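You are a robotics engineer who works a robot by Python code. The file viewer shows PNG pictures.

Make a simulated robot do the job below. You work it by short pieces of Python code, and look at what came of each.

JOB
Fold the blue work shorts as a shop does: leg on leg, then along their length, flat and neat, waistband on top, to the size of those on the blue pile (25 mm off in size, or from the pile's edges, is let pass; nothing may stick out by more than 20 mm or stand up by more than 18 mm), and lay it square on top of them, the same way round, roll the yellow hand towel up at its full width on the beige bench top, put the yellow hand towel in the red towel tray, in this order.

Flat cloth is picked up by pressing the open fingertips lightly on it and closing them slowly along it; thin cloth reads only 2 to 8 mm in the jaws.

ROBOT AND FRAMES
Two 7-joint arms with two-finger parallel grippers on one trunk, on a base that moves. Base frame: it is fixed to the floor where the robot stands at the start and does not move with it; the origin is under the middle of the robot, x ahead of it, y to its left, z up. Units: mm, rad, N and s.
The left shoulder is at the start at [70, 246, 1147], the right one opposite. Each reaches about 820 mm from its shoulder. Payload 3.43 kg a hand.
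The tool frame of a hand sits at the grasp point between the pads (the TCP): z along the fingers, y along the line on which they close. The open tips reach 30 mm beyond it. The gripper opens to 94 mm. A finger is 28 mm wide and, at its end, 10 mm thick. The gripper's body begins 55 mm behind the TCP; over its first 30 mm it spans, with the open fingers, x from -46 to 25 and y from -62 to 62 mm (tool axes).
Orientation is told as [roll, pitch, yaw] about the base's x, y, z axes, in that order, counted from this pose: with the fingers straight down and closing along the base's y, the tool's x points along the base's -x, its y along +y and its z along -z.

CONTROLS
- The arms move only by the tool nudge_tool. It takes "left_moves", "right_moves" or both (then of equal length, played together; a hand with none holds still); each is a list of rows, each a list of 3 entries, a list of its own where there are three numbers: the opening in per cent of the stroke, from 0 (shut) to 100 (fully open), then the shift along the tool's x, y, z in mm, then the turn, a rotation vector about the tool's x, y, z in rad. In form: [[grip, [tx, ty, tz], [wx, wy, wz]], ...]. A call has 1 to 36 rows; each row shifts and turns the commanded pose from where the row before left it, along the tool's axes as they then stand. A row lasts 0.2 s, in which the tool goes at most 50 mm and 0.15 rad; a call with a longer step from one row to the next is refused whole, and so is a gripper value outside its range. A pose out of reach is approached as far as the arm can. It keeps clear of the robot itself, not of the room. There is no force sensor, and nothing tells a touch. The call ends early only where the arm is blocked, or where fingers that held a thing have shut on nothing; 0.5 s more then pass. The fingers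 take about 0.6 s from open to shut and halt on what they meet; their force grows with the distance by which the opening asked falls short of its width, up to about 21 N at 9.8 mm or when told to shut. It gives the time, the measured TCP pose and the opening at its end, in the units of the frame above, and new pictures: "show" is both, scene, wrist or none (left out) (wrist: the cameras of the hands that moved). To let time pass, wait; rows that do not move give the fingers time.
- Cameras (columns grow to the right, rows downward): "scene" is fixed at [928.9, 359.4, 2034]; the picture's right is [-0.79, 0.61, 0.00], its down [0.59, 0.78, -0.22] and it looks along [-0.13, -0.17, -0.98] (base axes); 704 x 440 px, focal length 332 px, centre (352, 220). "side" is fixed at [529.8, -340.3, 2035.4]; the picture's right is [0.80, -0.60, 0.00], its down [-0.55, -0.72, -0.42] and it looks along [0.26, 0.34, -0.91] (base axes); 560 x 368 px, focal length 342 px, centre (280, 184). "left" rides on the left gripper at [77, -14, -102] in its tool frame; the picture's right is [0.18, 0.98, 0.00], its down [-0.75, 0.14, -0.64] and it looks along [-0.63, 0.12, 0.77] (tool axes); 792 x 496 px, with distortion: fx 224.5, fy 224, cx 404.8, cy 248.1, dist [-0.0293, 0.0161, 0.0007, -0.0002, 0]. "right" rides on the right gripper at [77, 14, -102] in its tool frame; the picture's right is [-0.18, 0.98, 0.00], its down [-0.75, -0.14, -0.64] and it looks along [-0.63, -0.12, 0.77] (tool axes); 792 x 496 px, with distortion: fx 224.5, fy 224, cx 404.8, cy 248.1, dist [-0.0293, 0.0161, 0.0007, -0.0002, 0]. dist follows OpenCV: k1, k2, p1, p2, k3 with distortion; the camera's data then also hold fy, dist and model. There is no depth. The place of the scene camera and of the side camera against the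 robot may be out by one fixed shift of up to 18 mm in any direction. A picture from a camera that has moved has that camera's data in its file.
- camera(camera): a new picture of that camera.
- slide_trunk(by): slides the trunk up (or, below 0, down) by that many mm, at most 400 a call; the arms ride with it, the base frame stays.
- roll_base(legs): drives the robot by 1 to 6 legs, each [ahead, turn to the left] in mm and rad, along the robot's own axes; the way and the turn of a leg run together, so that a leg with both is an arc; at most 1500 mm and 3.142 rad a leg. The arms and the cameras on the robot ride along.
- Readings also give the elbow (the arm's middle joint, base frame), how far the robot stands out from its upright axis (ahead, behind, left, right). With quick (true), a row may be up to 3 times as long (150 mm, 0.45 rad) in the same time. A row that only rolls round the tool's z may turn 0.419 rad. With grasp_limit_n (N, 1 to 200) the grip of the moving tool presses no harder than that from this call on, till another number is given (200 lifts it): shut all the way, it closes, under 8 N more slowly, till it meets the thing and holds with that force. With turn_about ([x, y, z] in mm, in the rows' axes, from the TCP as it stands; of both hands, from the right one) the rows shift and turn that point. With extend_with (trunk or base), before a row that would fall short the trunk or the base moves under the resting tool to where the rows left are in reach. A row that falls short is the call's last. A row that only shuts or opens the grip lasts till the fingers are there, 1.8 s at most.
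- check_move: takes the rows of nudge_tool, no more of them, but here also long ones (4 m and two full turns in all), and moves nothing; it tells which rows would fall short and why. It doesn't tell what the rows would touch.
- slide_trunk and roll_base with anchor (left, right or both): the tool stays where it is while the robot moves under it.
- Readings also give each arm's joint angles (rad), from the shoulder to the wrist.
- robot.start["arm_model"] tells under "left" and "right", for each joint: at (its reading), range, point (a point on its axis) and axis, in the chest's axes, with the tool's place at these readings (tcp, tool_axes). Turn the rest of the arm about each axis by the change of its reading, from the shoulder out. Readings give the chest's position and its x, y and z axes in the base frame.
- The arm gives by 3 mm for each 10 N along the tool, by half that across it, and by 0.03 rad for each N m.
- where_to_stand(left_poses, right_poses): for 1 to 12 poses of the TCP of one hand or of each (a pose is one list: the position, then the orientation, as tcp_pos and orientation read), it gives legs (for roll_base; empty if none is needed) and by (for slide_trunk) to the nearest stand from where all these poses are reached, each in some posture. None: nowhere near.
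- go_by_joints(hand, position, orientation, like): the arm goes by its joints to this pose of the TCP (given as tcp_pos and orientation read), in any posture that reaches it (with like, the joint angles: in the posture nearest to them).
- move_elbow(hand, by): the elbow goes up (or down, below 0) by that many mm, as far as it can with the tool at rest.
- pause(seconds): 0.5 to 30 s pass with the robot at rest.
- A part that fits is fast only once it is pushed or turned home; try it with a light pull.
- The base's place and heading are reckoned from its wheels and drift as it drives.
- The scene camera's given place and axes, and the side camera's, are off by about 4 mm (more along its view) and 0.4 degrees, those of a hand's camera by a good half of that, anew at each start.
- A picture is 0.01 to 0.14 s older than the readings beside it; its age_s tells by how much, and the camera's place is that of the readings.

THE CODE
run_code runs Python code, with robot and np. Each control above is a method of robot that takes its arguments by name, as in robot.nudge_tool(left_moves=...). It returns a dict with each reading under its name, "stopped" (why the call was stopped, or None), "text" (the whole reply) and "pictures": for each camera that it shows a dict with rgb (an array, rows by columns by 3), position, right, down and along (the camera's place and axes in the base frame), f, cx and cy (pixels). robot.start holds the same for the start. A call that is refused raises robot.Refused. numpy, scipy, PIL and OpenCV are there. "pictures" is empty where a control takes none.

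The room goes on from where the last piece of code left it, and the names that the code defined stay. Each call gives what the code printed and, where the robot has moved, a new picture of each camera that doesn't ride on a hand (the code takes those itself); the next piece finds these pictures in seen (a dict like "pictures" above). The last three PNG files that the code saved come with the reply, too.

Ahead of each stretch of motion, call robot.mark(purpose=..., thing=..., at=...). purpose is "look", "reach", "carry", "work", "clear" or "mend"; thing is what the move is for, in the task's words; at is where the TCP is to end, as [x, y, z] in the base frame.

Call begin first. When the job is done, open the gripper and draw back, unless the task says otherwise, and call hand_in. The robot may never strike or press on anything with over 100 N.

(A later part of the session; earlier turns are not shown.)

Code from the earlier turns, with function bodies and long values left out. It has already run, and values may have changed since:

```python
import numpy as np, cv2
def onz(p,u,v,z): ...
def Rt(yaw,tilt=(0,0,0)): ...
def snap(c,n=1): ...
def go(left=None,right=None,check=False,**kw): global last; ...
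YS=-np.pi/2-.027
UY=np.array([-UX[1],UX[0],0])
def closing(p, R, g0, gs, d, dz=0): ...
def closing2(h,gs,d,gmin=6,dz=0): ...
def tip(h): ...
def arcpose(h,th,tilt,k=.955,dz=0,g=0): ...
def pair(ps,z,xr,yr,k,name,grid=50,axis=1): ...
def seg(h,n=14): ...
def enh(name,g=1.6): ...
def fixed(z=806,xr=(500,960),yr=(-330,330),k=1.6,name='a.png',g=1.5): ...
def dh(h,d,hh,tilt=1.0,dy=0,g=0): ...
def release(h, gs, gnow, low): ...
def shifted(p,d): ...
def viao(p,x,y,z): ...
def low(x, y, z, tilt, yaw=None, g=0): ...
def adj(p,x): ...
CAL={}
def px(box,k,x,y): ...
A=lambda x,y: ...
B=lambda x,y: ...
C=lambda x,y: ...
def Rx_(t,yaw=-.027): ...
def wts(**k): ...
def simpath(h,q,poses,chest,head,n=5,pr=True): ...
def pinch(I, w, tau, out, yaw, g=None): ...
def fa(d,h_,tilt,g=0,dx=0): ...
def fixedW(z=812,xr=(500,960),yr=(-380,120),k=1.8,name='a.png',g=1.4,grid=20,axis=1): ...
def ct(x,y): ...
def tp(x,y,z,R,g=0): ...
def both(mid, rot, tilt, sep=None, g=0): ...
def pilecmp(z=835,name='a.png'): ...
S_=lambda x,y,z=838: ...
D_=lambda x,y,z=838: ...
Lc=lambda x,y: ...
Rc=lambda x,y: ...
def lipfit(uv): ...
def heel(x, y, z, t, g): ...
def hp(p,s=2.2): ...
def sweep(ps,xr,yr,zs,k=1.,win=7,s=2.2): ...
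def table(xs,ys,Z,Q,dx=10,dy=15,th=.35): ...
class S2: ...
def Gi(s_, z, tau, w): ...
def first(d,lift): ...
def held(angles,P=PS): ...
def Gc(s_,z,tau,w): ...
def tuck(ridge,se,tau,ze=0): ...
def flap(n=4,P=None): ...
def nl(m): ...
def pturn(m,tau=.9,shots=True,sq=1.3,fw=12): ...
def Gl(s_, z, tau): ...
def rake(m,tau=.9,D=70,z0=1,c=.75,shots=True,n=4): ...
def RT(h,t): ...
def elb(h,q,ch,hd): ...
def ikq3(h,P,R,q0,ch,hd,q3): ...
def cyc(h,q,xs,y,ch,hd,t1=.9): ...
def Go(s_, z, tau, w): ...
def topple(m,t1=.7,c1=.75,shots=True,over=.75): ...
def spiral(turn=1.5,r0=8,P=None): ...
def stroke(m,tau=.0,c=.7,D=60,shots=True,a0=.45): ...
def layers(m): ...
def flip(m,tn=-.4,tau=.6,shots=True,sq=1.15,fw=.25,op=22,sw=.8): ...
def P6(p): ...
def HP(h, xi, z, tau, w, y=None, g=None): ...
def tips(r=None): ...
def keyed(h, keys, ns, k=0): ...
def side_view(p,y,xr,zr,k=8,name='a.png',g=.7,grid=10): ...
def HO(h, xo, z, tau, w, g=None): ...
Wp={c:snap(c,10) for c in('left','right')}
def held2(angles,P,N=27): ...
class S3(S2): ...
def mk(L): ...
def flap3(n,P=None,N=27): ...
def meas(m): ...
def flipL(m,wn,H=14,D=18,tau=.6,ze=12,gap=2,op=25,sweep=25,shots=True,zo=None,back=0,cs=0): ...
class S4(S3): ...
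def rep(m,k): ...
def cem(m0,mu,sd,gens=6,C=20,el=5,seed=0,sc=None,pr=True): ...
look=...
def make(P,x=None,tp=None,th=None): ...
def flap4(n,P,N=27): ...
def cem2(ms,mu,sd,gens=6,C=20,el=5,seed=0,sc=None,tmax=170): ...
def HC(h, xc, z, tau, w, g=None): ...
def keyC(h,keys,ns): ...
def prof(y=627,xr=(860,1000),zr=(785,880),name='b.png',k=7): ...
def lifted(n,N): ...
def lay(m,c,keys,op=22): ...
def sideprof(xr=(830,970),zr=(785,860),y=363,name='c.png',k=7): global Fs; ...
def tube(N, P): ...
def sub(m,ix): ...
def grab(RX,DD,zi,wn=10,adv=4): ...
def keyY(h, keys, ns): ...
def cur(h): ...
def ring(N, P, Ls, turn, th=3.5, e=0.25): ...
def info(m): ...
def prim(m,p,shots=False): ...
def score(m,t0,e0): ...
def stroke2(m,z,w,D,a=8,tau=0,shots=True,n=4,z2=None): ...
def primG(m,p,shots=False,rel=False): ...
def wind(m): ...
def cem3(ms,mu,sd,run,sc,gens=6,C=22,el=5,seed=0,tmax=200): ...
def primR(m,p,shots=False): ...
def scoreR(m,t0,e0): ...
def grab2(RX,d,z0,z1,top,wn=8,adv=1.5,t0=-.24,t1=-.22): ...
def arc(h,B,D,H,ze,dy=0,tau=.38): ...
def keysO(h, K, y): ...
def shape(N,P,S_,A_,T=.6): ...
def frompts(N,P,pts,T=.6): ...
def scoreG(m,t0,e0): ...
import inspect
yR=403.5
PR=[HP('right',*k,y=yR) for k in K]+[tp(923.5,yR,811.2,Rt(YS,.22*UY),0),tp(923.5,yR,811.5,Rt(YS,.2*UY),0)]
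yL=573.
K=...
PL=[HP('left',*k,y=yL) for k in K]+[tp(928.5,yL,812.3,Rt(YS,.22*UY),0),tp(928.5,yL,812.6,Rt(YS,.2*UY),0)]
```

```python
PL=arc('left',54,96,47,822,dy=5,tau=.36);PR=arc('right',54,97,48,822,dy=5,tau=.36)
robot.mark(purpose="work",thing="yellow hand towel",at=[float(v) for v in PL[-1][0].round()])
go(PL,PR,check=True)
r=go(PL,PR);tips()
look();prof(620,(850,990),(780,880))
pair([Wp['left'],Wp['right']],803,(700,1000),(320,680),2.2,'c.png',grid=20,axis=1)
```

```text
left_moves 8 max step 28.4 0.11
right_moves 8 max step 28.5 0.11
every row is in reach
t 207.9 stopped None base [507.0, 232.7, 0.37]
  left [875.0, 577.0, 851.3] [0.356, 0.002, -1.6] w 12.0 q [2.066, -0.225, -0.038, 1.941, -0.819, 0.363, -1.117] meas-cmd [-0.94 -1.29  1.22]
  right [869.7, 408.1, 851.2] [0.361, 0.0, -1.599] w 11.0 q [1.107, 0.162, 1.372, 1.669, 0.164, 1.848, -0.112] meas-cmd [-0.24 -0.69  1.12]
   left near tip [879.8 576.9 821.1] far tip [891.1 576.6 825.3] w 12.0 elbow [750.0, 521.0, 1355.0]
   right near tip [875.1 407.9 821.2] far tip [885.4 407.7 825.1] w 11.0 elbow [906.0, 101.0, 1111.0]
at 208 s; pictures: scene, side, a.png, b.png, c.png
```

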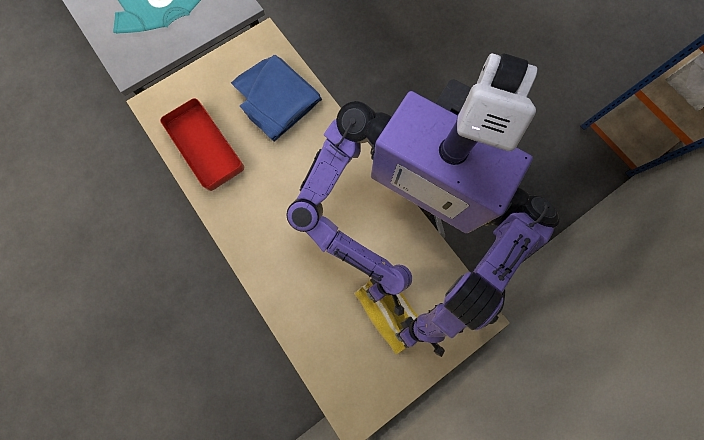

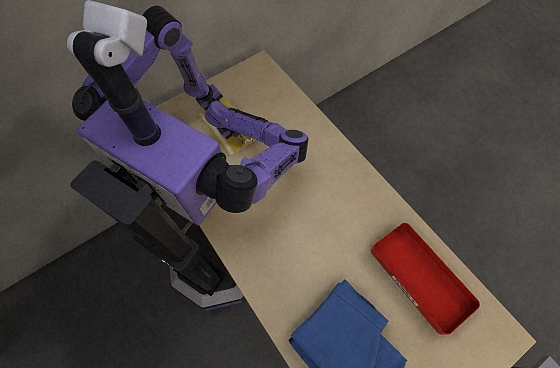

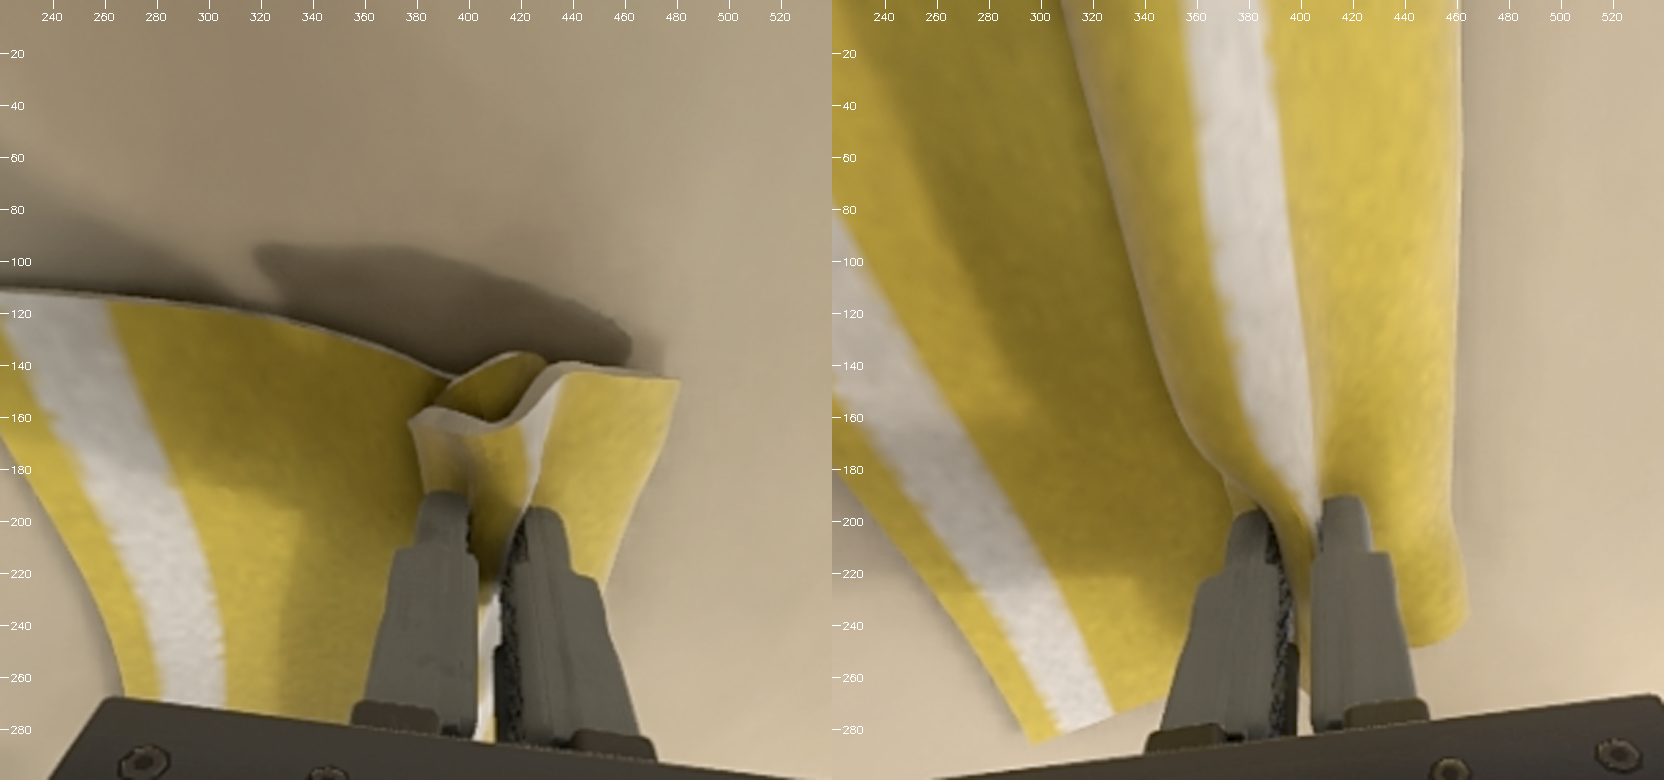

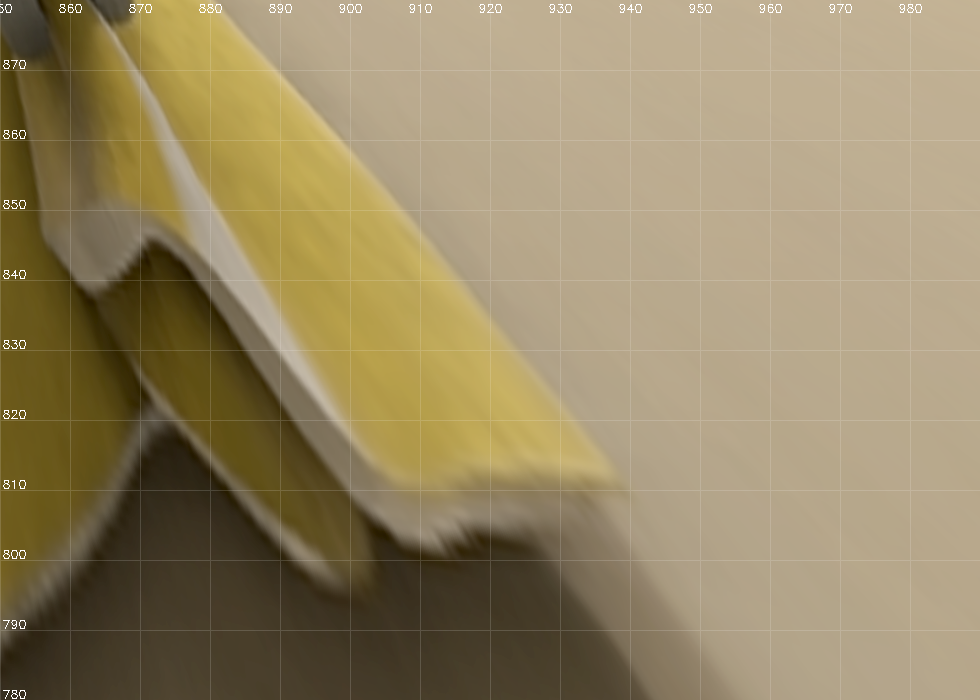

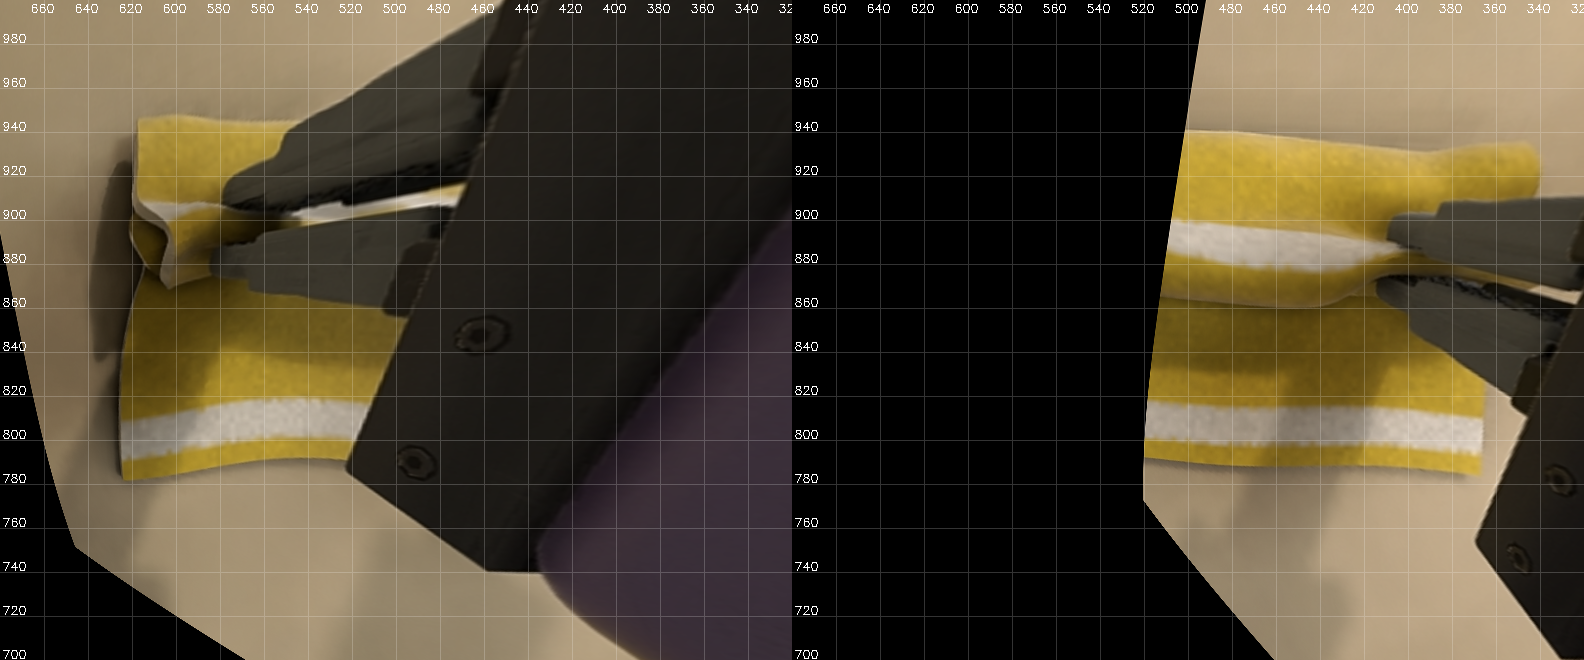

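```python
look((340,100,500,220),5.2,12,.6,'a.png')
F={c:adj(snap(c,10),CAL[c]) for c in('scene','side')}
pair([F['scene'],F['side']],815,(740,1000),(320,680),2.3,'b.png',grid=20,axis=1);enh('b.png',1.3)
for h in Wp: print(h,np.round(Wp[h]['position'],1))
```

```text
left [828.2 656.3 942.2]
right [849.5 484.8 951.1]
at 208 s; pictures: a.png, b.png
```

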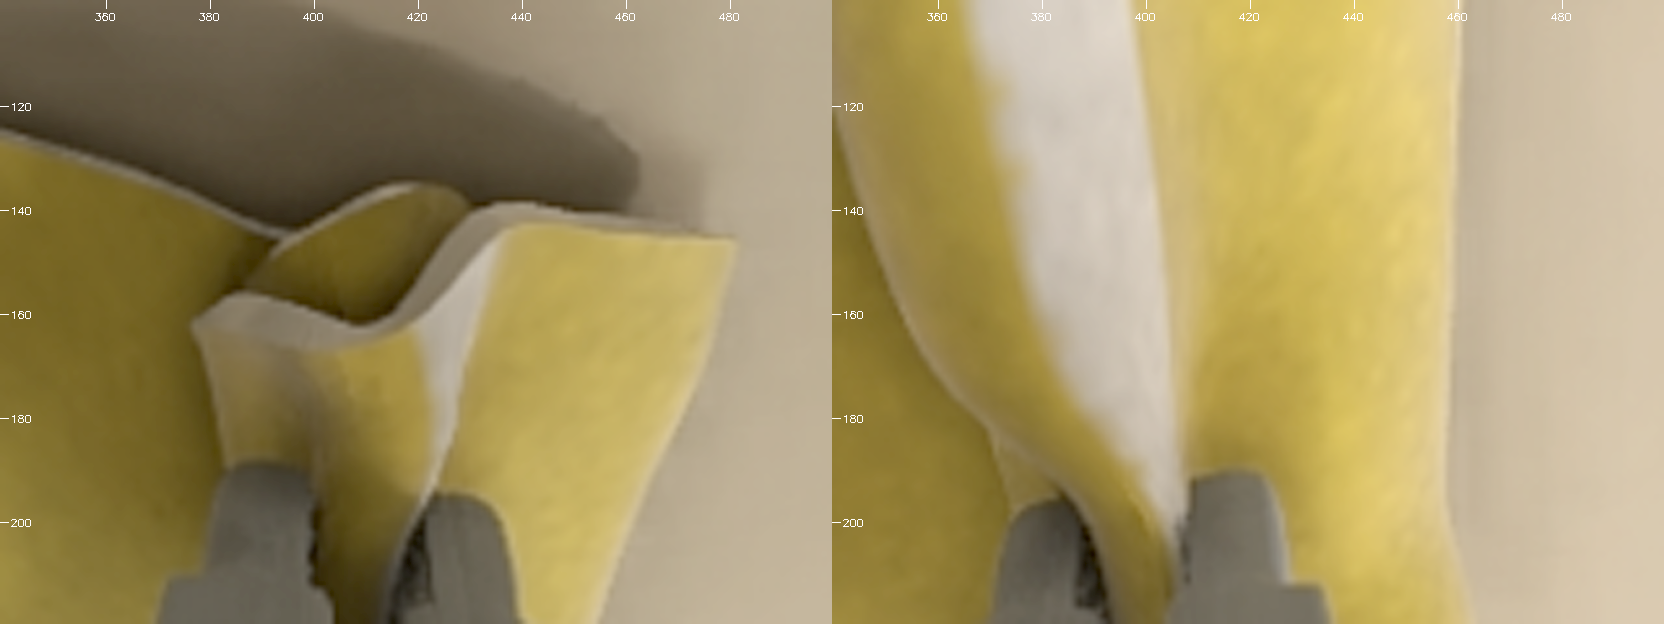

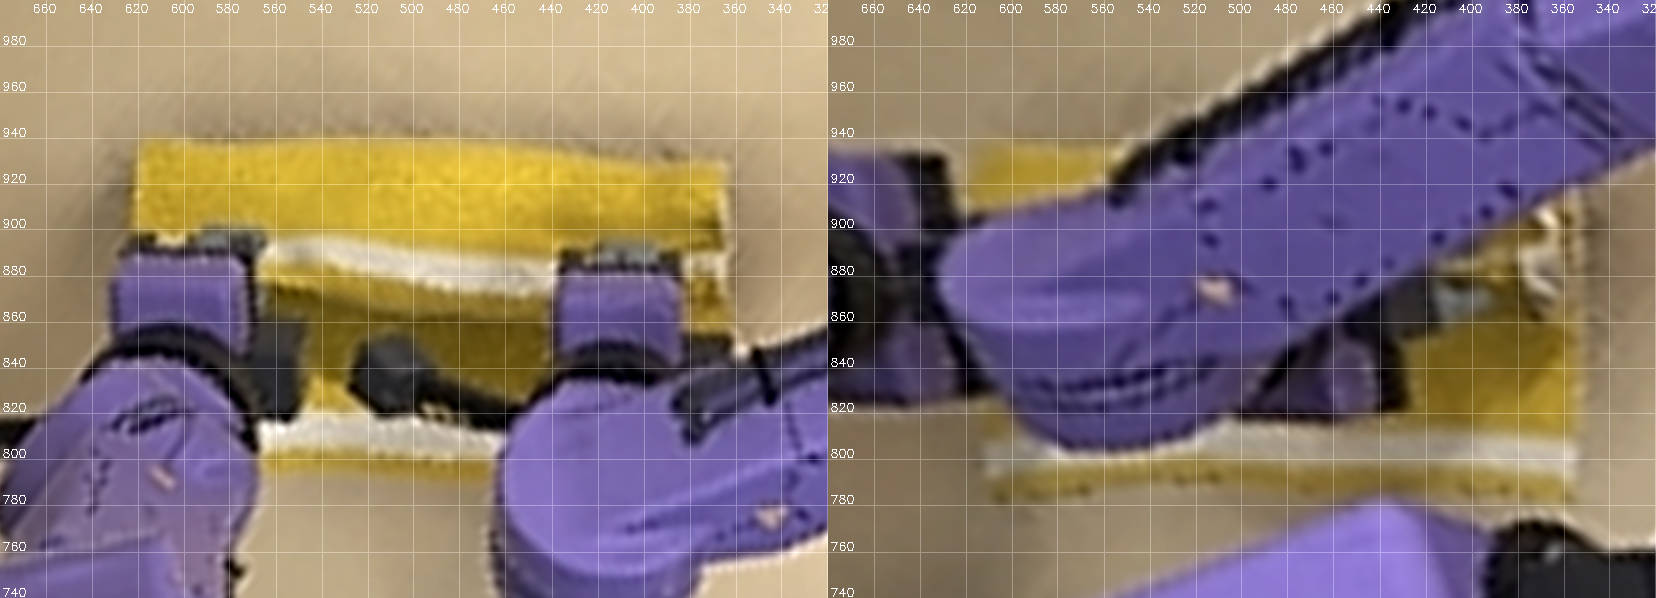

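```python
yR=408.
PR=keysO('right',[(883,824,.28,18),(879,823.5,.16,26),(874,824.5,.05,33),(871,829,0,38),(874,843,-.04,40),(895,855,-.1,42),(920,857,-.16,44)],yR)
robot.mark(purpose="reach",thing="yellow hand towel",at=[float(v) for v in PR[-1][0].round()])
go(None,PR,check=True)
r=go(None,PR);tips()
look();sideprof(y=366)
pair([Wp['left'],Wp['right']],820,(760,970),(340,650),2.6,'b.png',grid=10,axis=1)
```

```text
right_moves 7 max step 26.2 0.12
every row is in reach
t 209.9 stopped None base [507.0, 232.7, 0.37]
  left [874.8, 577.1, 851.2] [0.356, 0.002, -1.6] w 12.0 q [2.066, -0.223, -0.038, 1.941, -0.819, 0.361, -1.117] meas-cmd [-1.14 -1.19  1.12]
  right [902.5, 406.6, 891.1] [-0.159, 0.004, -1.597] w 42.2 q [1.073, 0.271, 1.681, 1.506, 0.688, 1.812, -0.529] meas-cmd [-0.55 -0.68  0.98]
   left near tip [879.6 577.  821. ] far tip [890.9 576.7 825.2] w 12.0 elbow [750.0, 521.0, 1355.0]
   right near tip [876.9 407.4 864.8] far tip [918.6 406.3 858.1] w 42.2 elbow [914.0, 72.0, 1112.0]
at 210 s; pictures: scene, side, a.png, c.png, b.png
```

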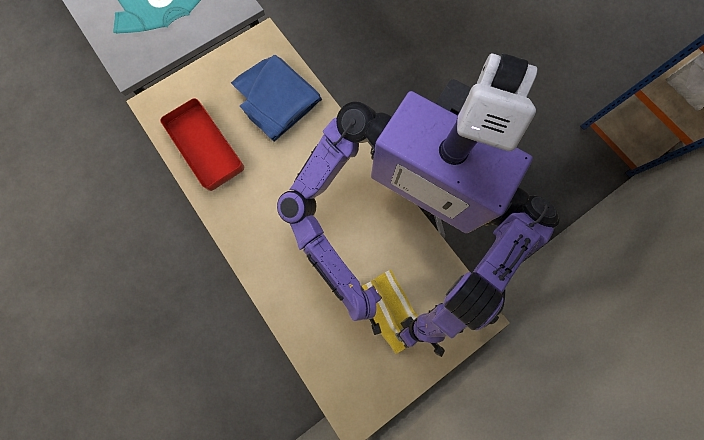

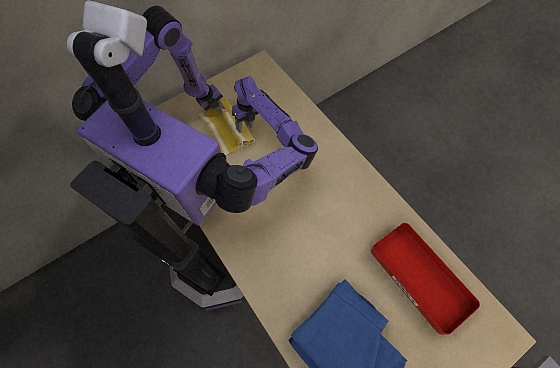

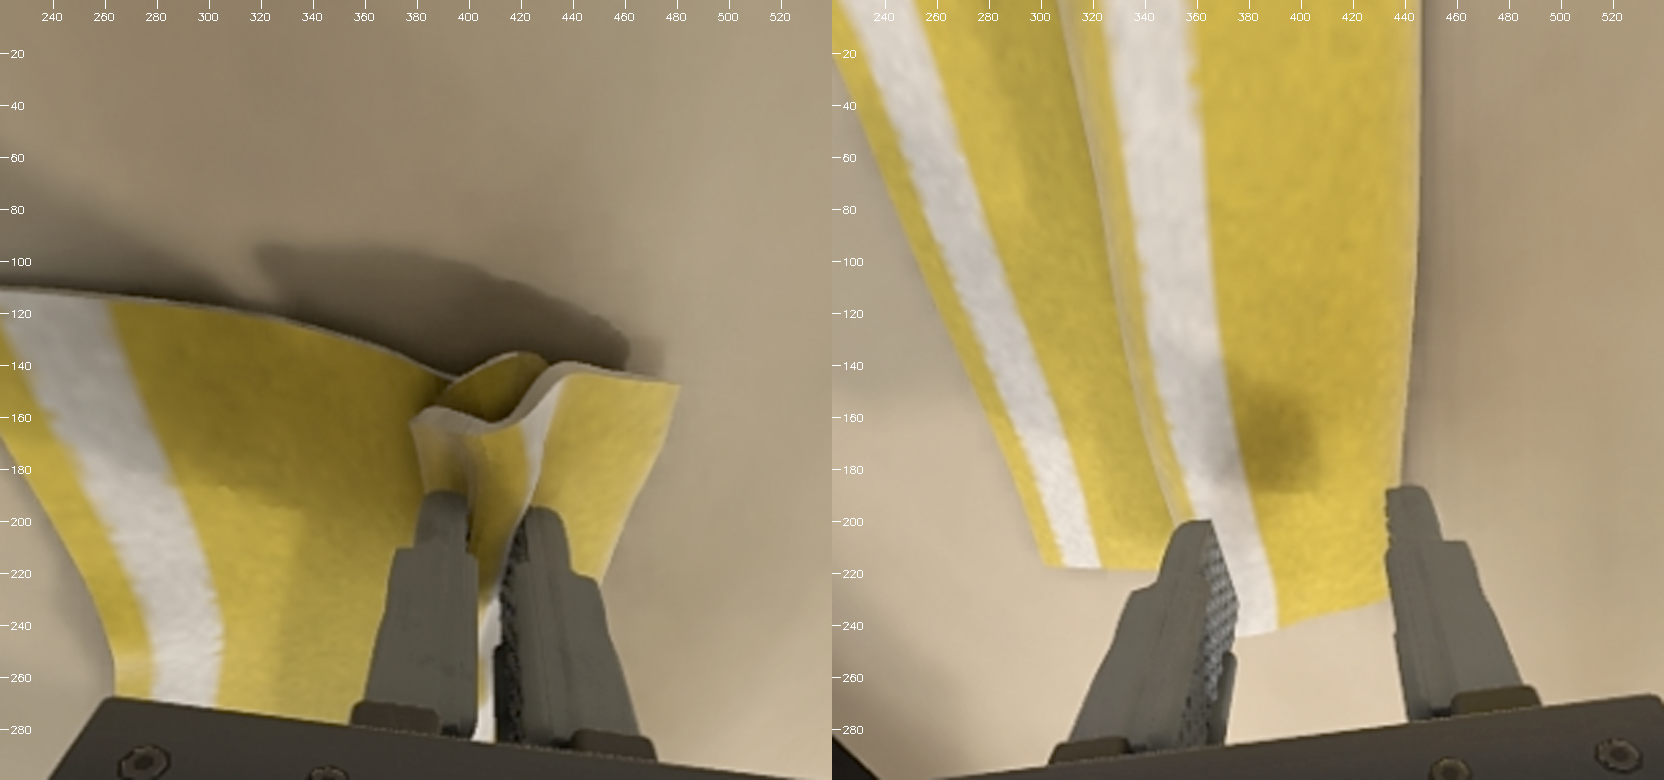

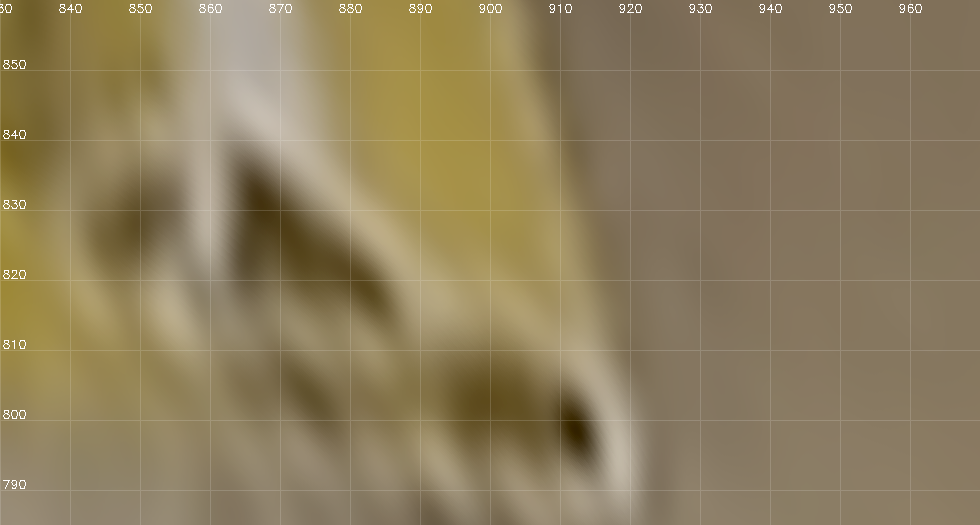

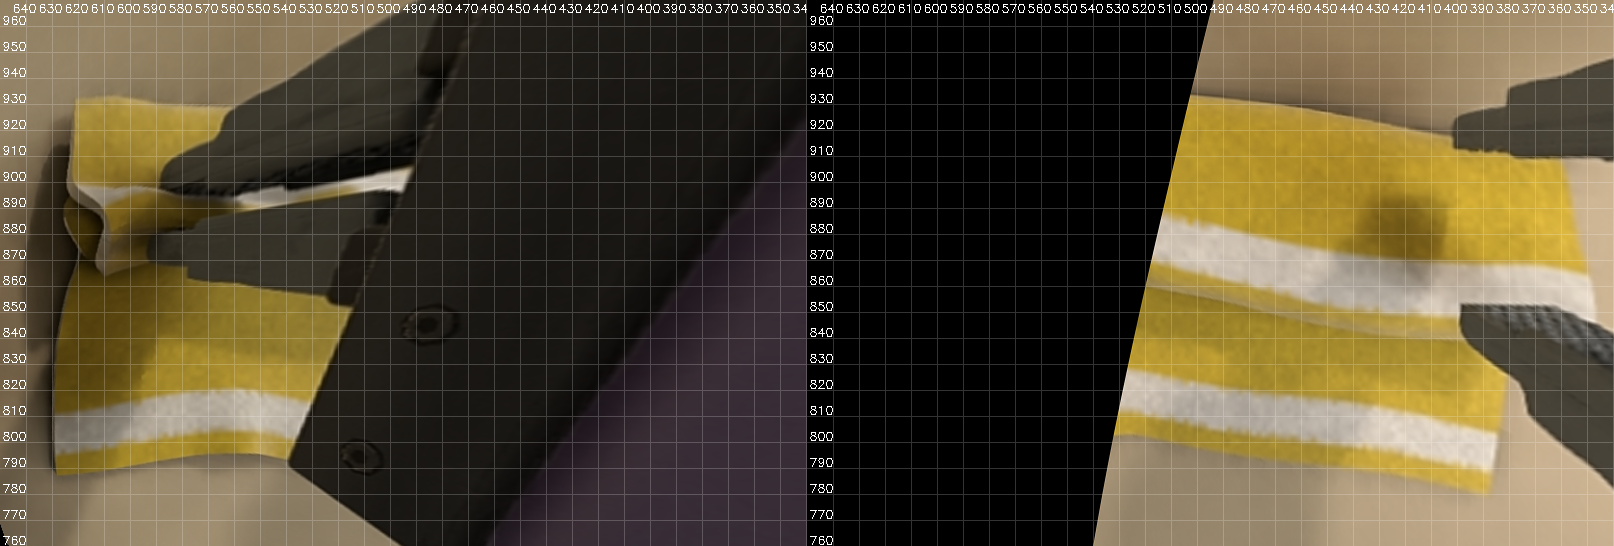

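```python
yR=408.
K=[(884,853,-.21,43),(889,841,-.26,44),(890,827,-.28,44),(890,818,-.28,43),(891,816.5,-.28,34),(894.5,815,-.26,26),(899.5,814.2,-.24,18.5),(904,813.7,-.23,12)]
PR=[HP('right',*k,y=yR) for k in K]+[tp(910,yR,812.5,Rt(YS,.22*UY),0),tp(910,yR,812.8,Rt(YS,.2*UY),0)]
robot.mark(purpose="reach",thing="yellow hand towel",at=[float(v) for v in PR[-1][0].round()])
go(None,PR,check=True)
r=go(None,PR);tips()
look();sideprof(y=366)
pair([Wp['left'],Wp['right']],820,(760,970),(340,650),2.6,'b.png',grid=10,axis=1)
```

```text
right_moves 10 max step 15.1 0.05
every row is in reach
t 212.3 stopped None base [507.0, 232.7, 0.37]
  left [874.9, 577.1, 851.0] [0.356, 0.002, -1.6] w 12.0 q [2.063, -0.225, -0.04, 1.937, -0.819, 0.363, -1.117] meas-cmd [-1.04 -1.19  0.92]
  right [915.4, 406.7, 843.0] [-0.197, 0.002, -1.597] w 4.6 q [0.993, 0.227, 1.691, 1.339, 0.695, 1.73, -0.614] meas-cmd [-0.56 -1.14  0.8 ]
   left near tip [879.7 577.  820.8] far tip [891.  576.7 825. ] w 12.0 elbow [750.0, 521.0, 1355.0]
   right near tip [907.3 407.  814. ] far tip [911.8 406.9 813.1] w 4.6 elbow [900.0, 80.0, 1093.0]
at 212 s; pictures: scene, side, a.png, c.png, b.png
```

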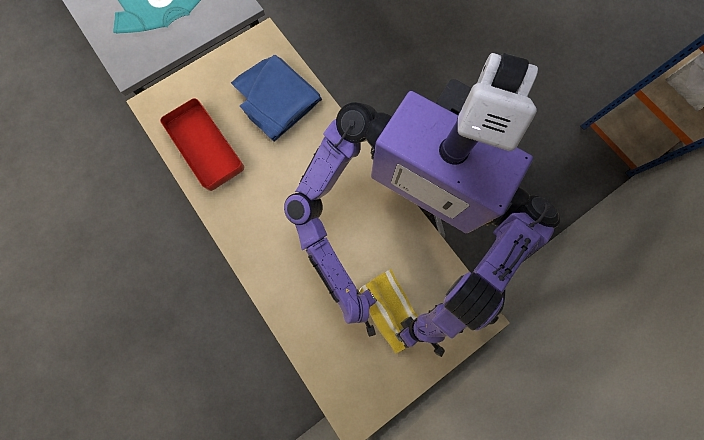

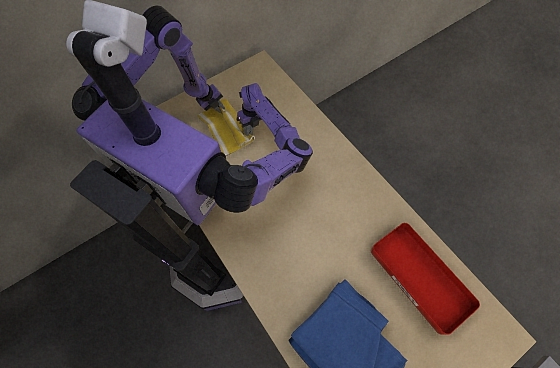

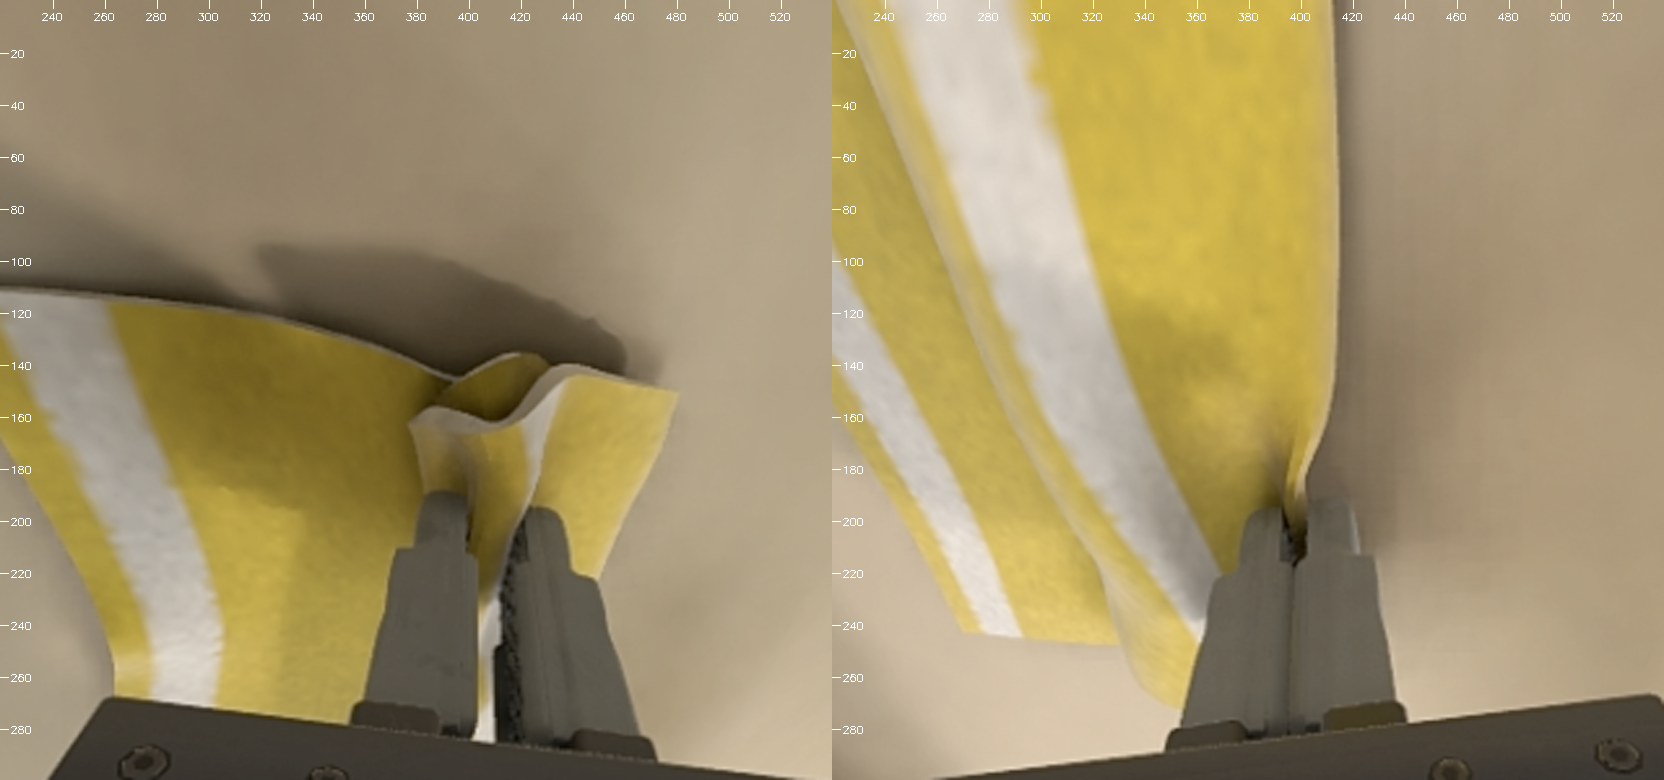

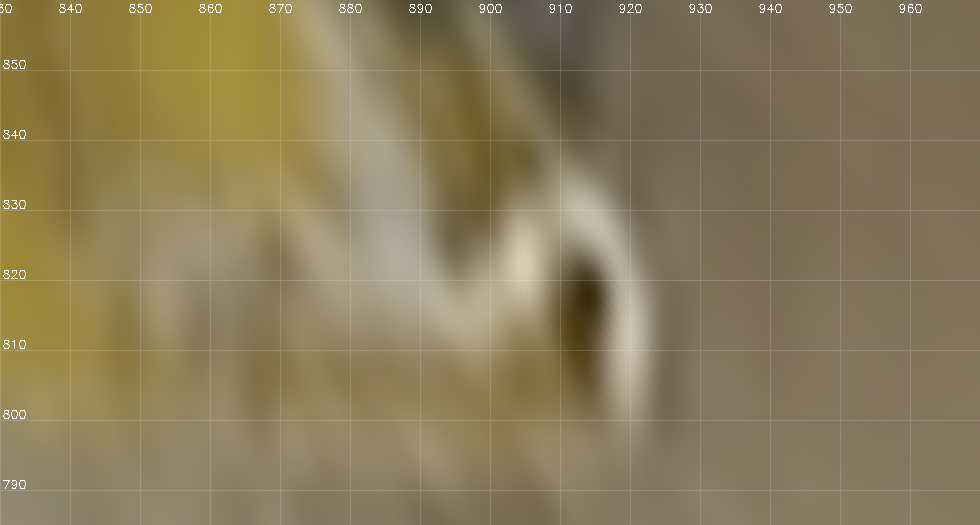

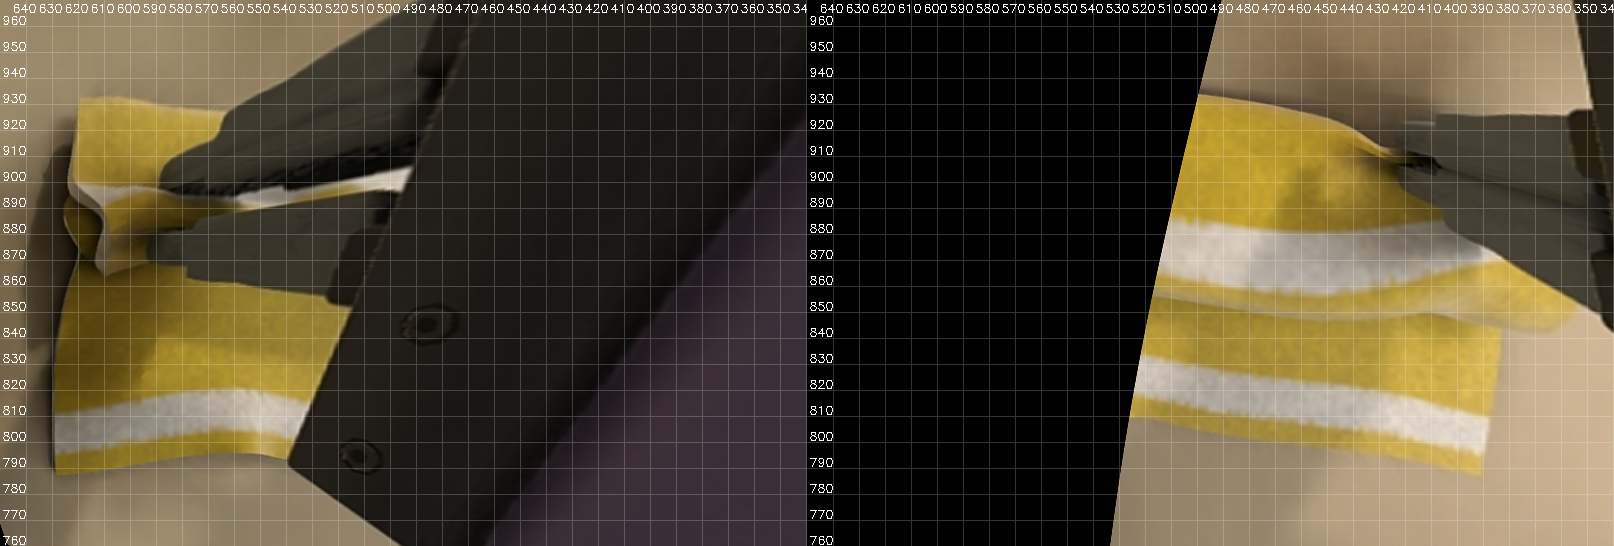

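```python
for c in S4.__mro__[:-1]:
    print(c.__name__,[k for k in c.__dict__ if not k.startswith('__') or k=='__init__'])
seen_=set()
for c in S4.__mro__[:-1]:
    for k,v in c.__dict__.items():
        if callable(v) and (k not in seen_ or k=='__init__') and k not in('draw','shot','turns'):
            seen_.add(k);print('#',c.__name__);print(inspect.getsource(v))
```

```text
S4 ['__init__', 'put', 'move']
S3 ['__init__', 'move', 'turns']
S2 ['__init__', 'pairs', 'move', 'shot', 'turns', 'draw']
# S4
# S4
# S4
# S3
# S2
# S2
at 212 s; pictures: none, as the robot has not moved
```

```python
PL=keysO('left',[(893,826,.28,19),(894,828,.17,28),(895,836,.06,36),(897,848,-.03,40),(910,856,-.11,44),(930,856,-.18,47)],[577,577,577,579,582,584])
robot.mark(purpose="reach",thing="yellow hand towel",at=[float(v) for v in PL[-1][0].round()])
go(PL,None,check=True)
r=go(PL,None);tips()
look();prof(620,(840,980),(780,870))
pair([Wp['left'],Wp['right']],815,(760,970),(340,650),2.6,'c.png',grid=10,axis=1)
```

```text
left_moves 6 max step 21.0 0.11
every row is in reach
t 214.0 stopped None base [507.0, 232.7, 0.37]
  left [911.5, 582.8, 889.9] [-0.18, -0.002, -1.595] w 46.8 q [1.944, 0.195, 0.421, 1.477, -0.471, -0.986, -1.091] meas-cmd [-0.74 -0.43  0.18]
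  right [916.2, 406.8, 842.7] [-0.199, 0.002, -1.597] w 4.6 q [0.993, 0.227, 1.689, 1.339, 0.695, 1.73, -0.614] meas-cmd [ 0.24 -1.04  0.5 ]
   left near tip [883.1 583.4 864.6] far tip [929.1 582.3 856.2] w 46.8 elbow [724.0, 626.0, 1326.0]
   right near tip [908.  407.1 813.7] far tip [912.5 407.  812.8] w 4.6 elbow [900.0, 80.0, 1093.0]
at 214 s; pictures: scene, side, a.png, b.png, c.png
```

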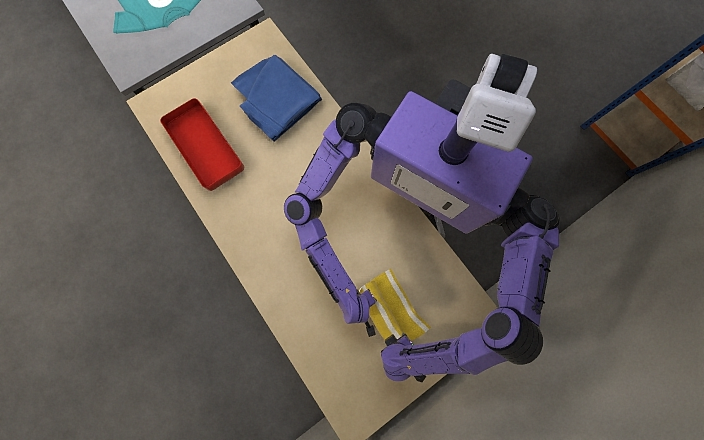

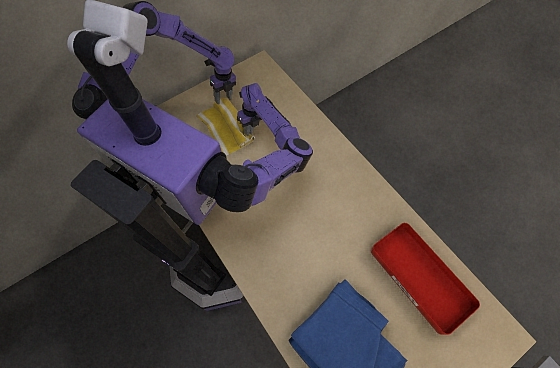

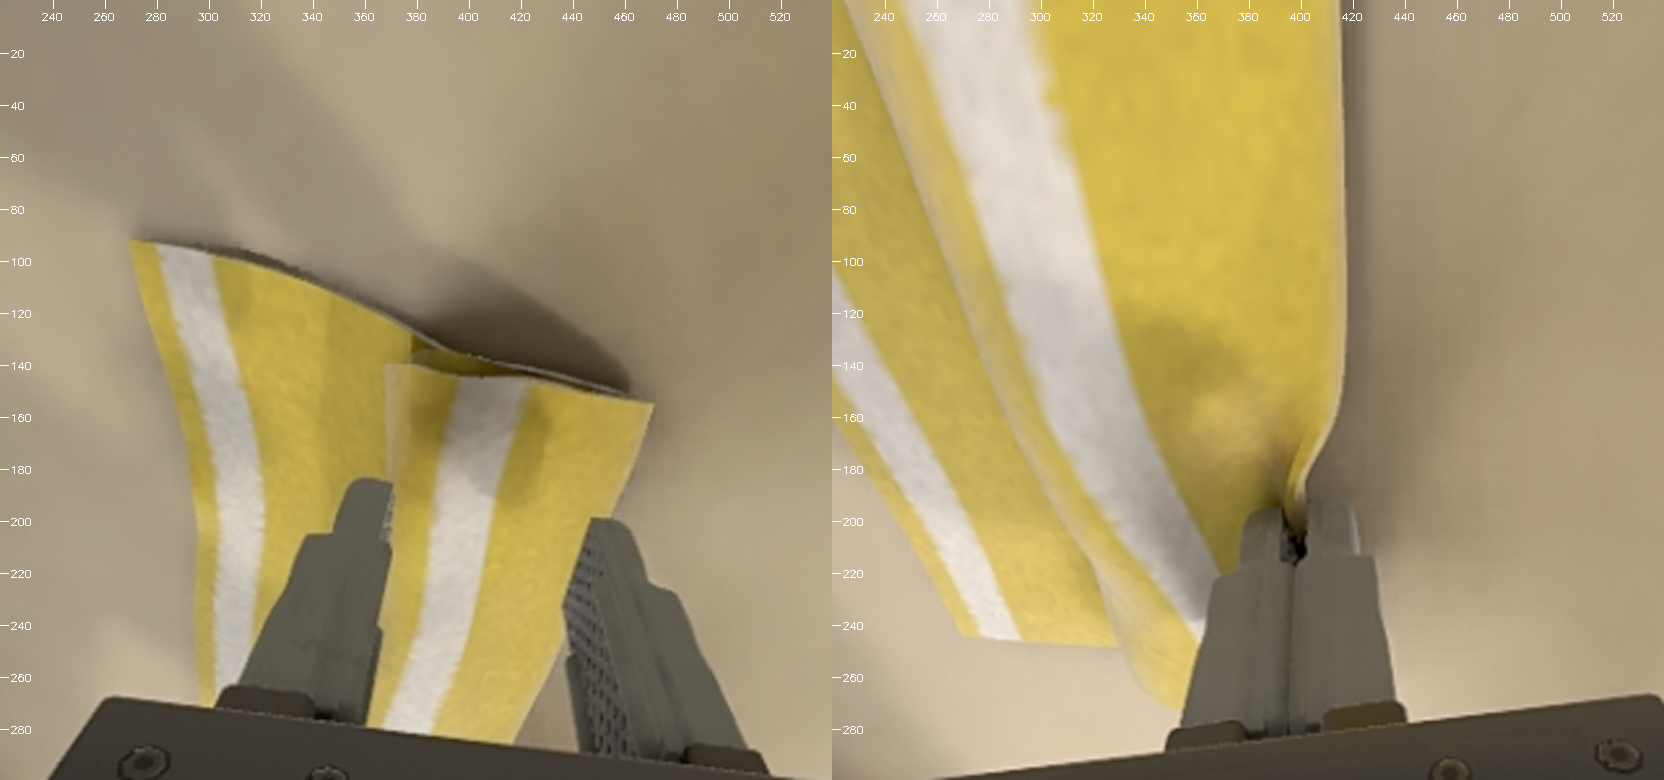

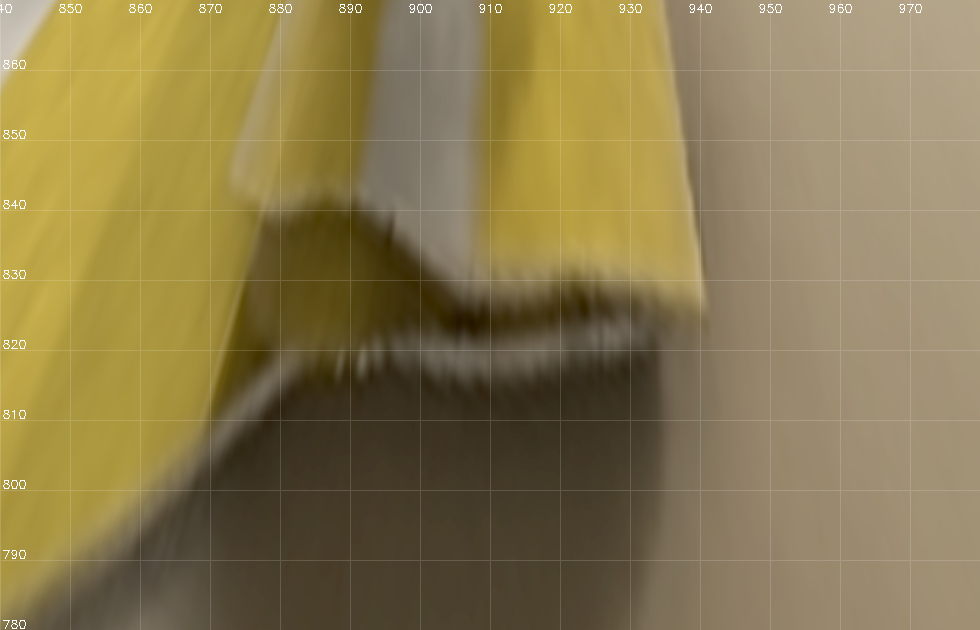

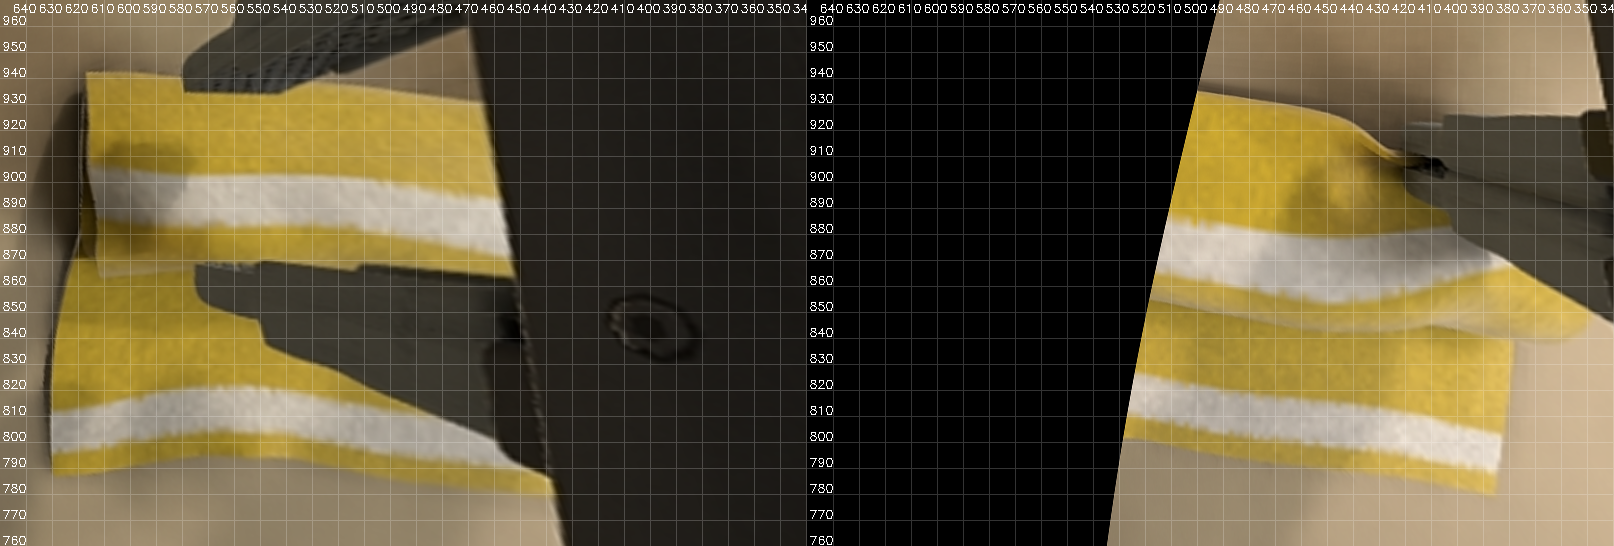

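```python
print(np.round(Wp['left']['position'],1))
W2=dict(Wp)
look((250,60,500,220),3.3,12,.65,'a.png')
p=Wp['left']
for u,v in[(270,91),(300,94),(330,104),(360,119),(380,128),(395,136),(430,142),(460,150),(471,155),(368,140),(395,144),(424,145)]:
    print((u,v),[onz(p,u,v,z).round(1)[:2].tolist() for z in(803,815,830)])
F={c:adj(snap(c,12),CAL[c]) for c in('scene','side')}
pair([F['scene'],F['side']],803,(740,980),(320,680),2.3,'b.png',grid=20,axis=1);enh('b.png',1.2)
```

```text
[917.5 660.9 992.9]
(270, 91) [[779.5, 628.4], [788.3, 630.5], [799.1, 633.1]]
(300, 94) [[804.5, 630.7], [811.7, 632.7], [820.6, 635.0]]
(330, 104) [[828.6, 628.3], [834.2, 630.4], [841.2, 632.9]]
(360, 119) [[852.9, 622.4], [857.0, 624.8], [862.1, 627.8]]
(380, 128) [[869.4, 619.1], [872.4, 621.7], [876.2, 625.0]]
(395, 136) [[882.0, 615.6], [884.3, 618.5], [887.1, 622.1]]
(430, 142) [[910.2, 616.9], [910.7, 619.7], [911.3, 623.1]]
(460, 150) [[934.6, 616.0], [933.5, 618.8], [932.2, 622.3]]
(471, 155) [[944.0, 614.1], [942.3, 617.1], [940.2, 620.8]]
(368, 140) [[860.2, 608.2], [863.9, 611.6], [868.4, 615.7]]
(395, 144) [[882.9, 609.7], [885.0, 612.9], [887.8, 617.0]]
(424, 145) [[906.1, 613.7], [906.8, 616.7], [907.7, 620.4]]
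at 214 s; pictures: a.png, b.png
```

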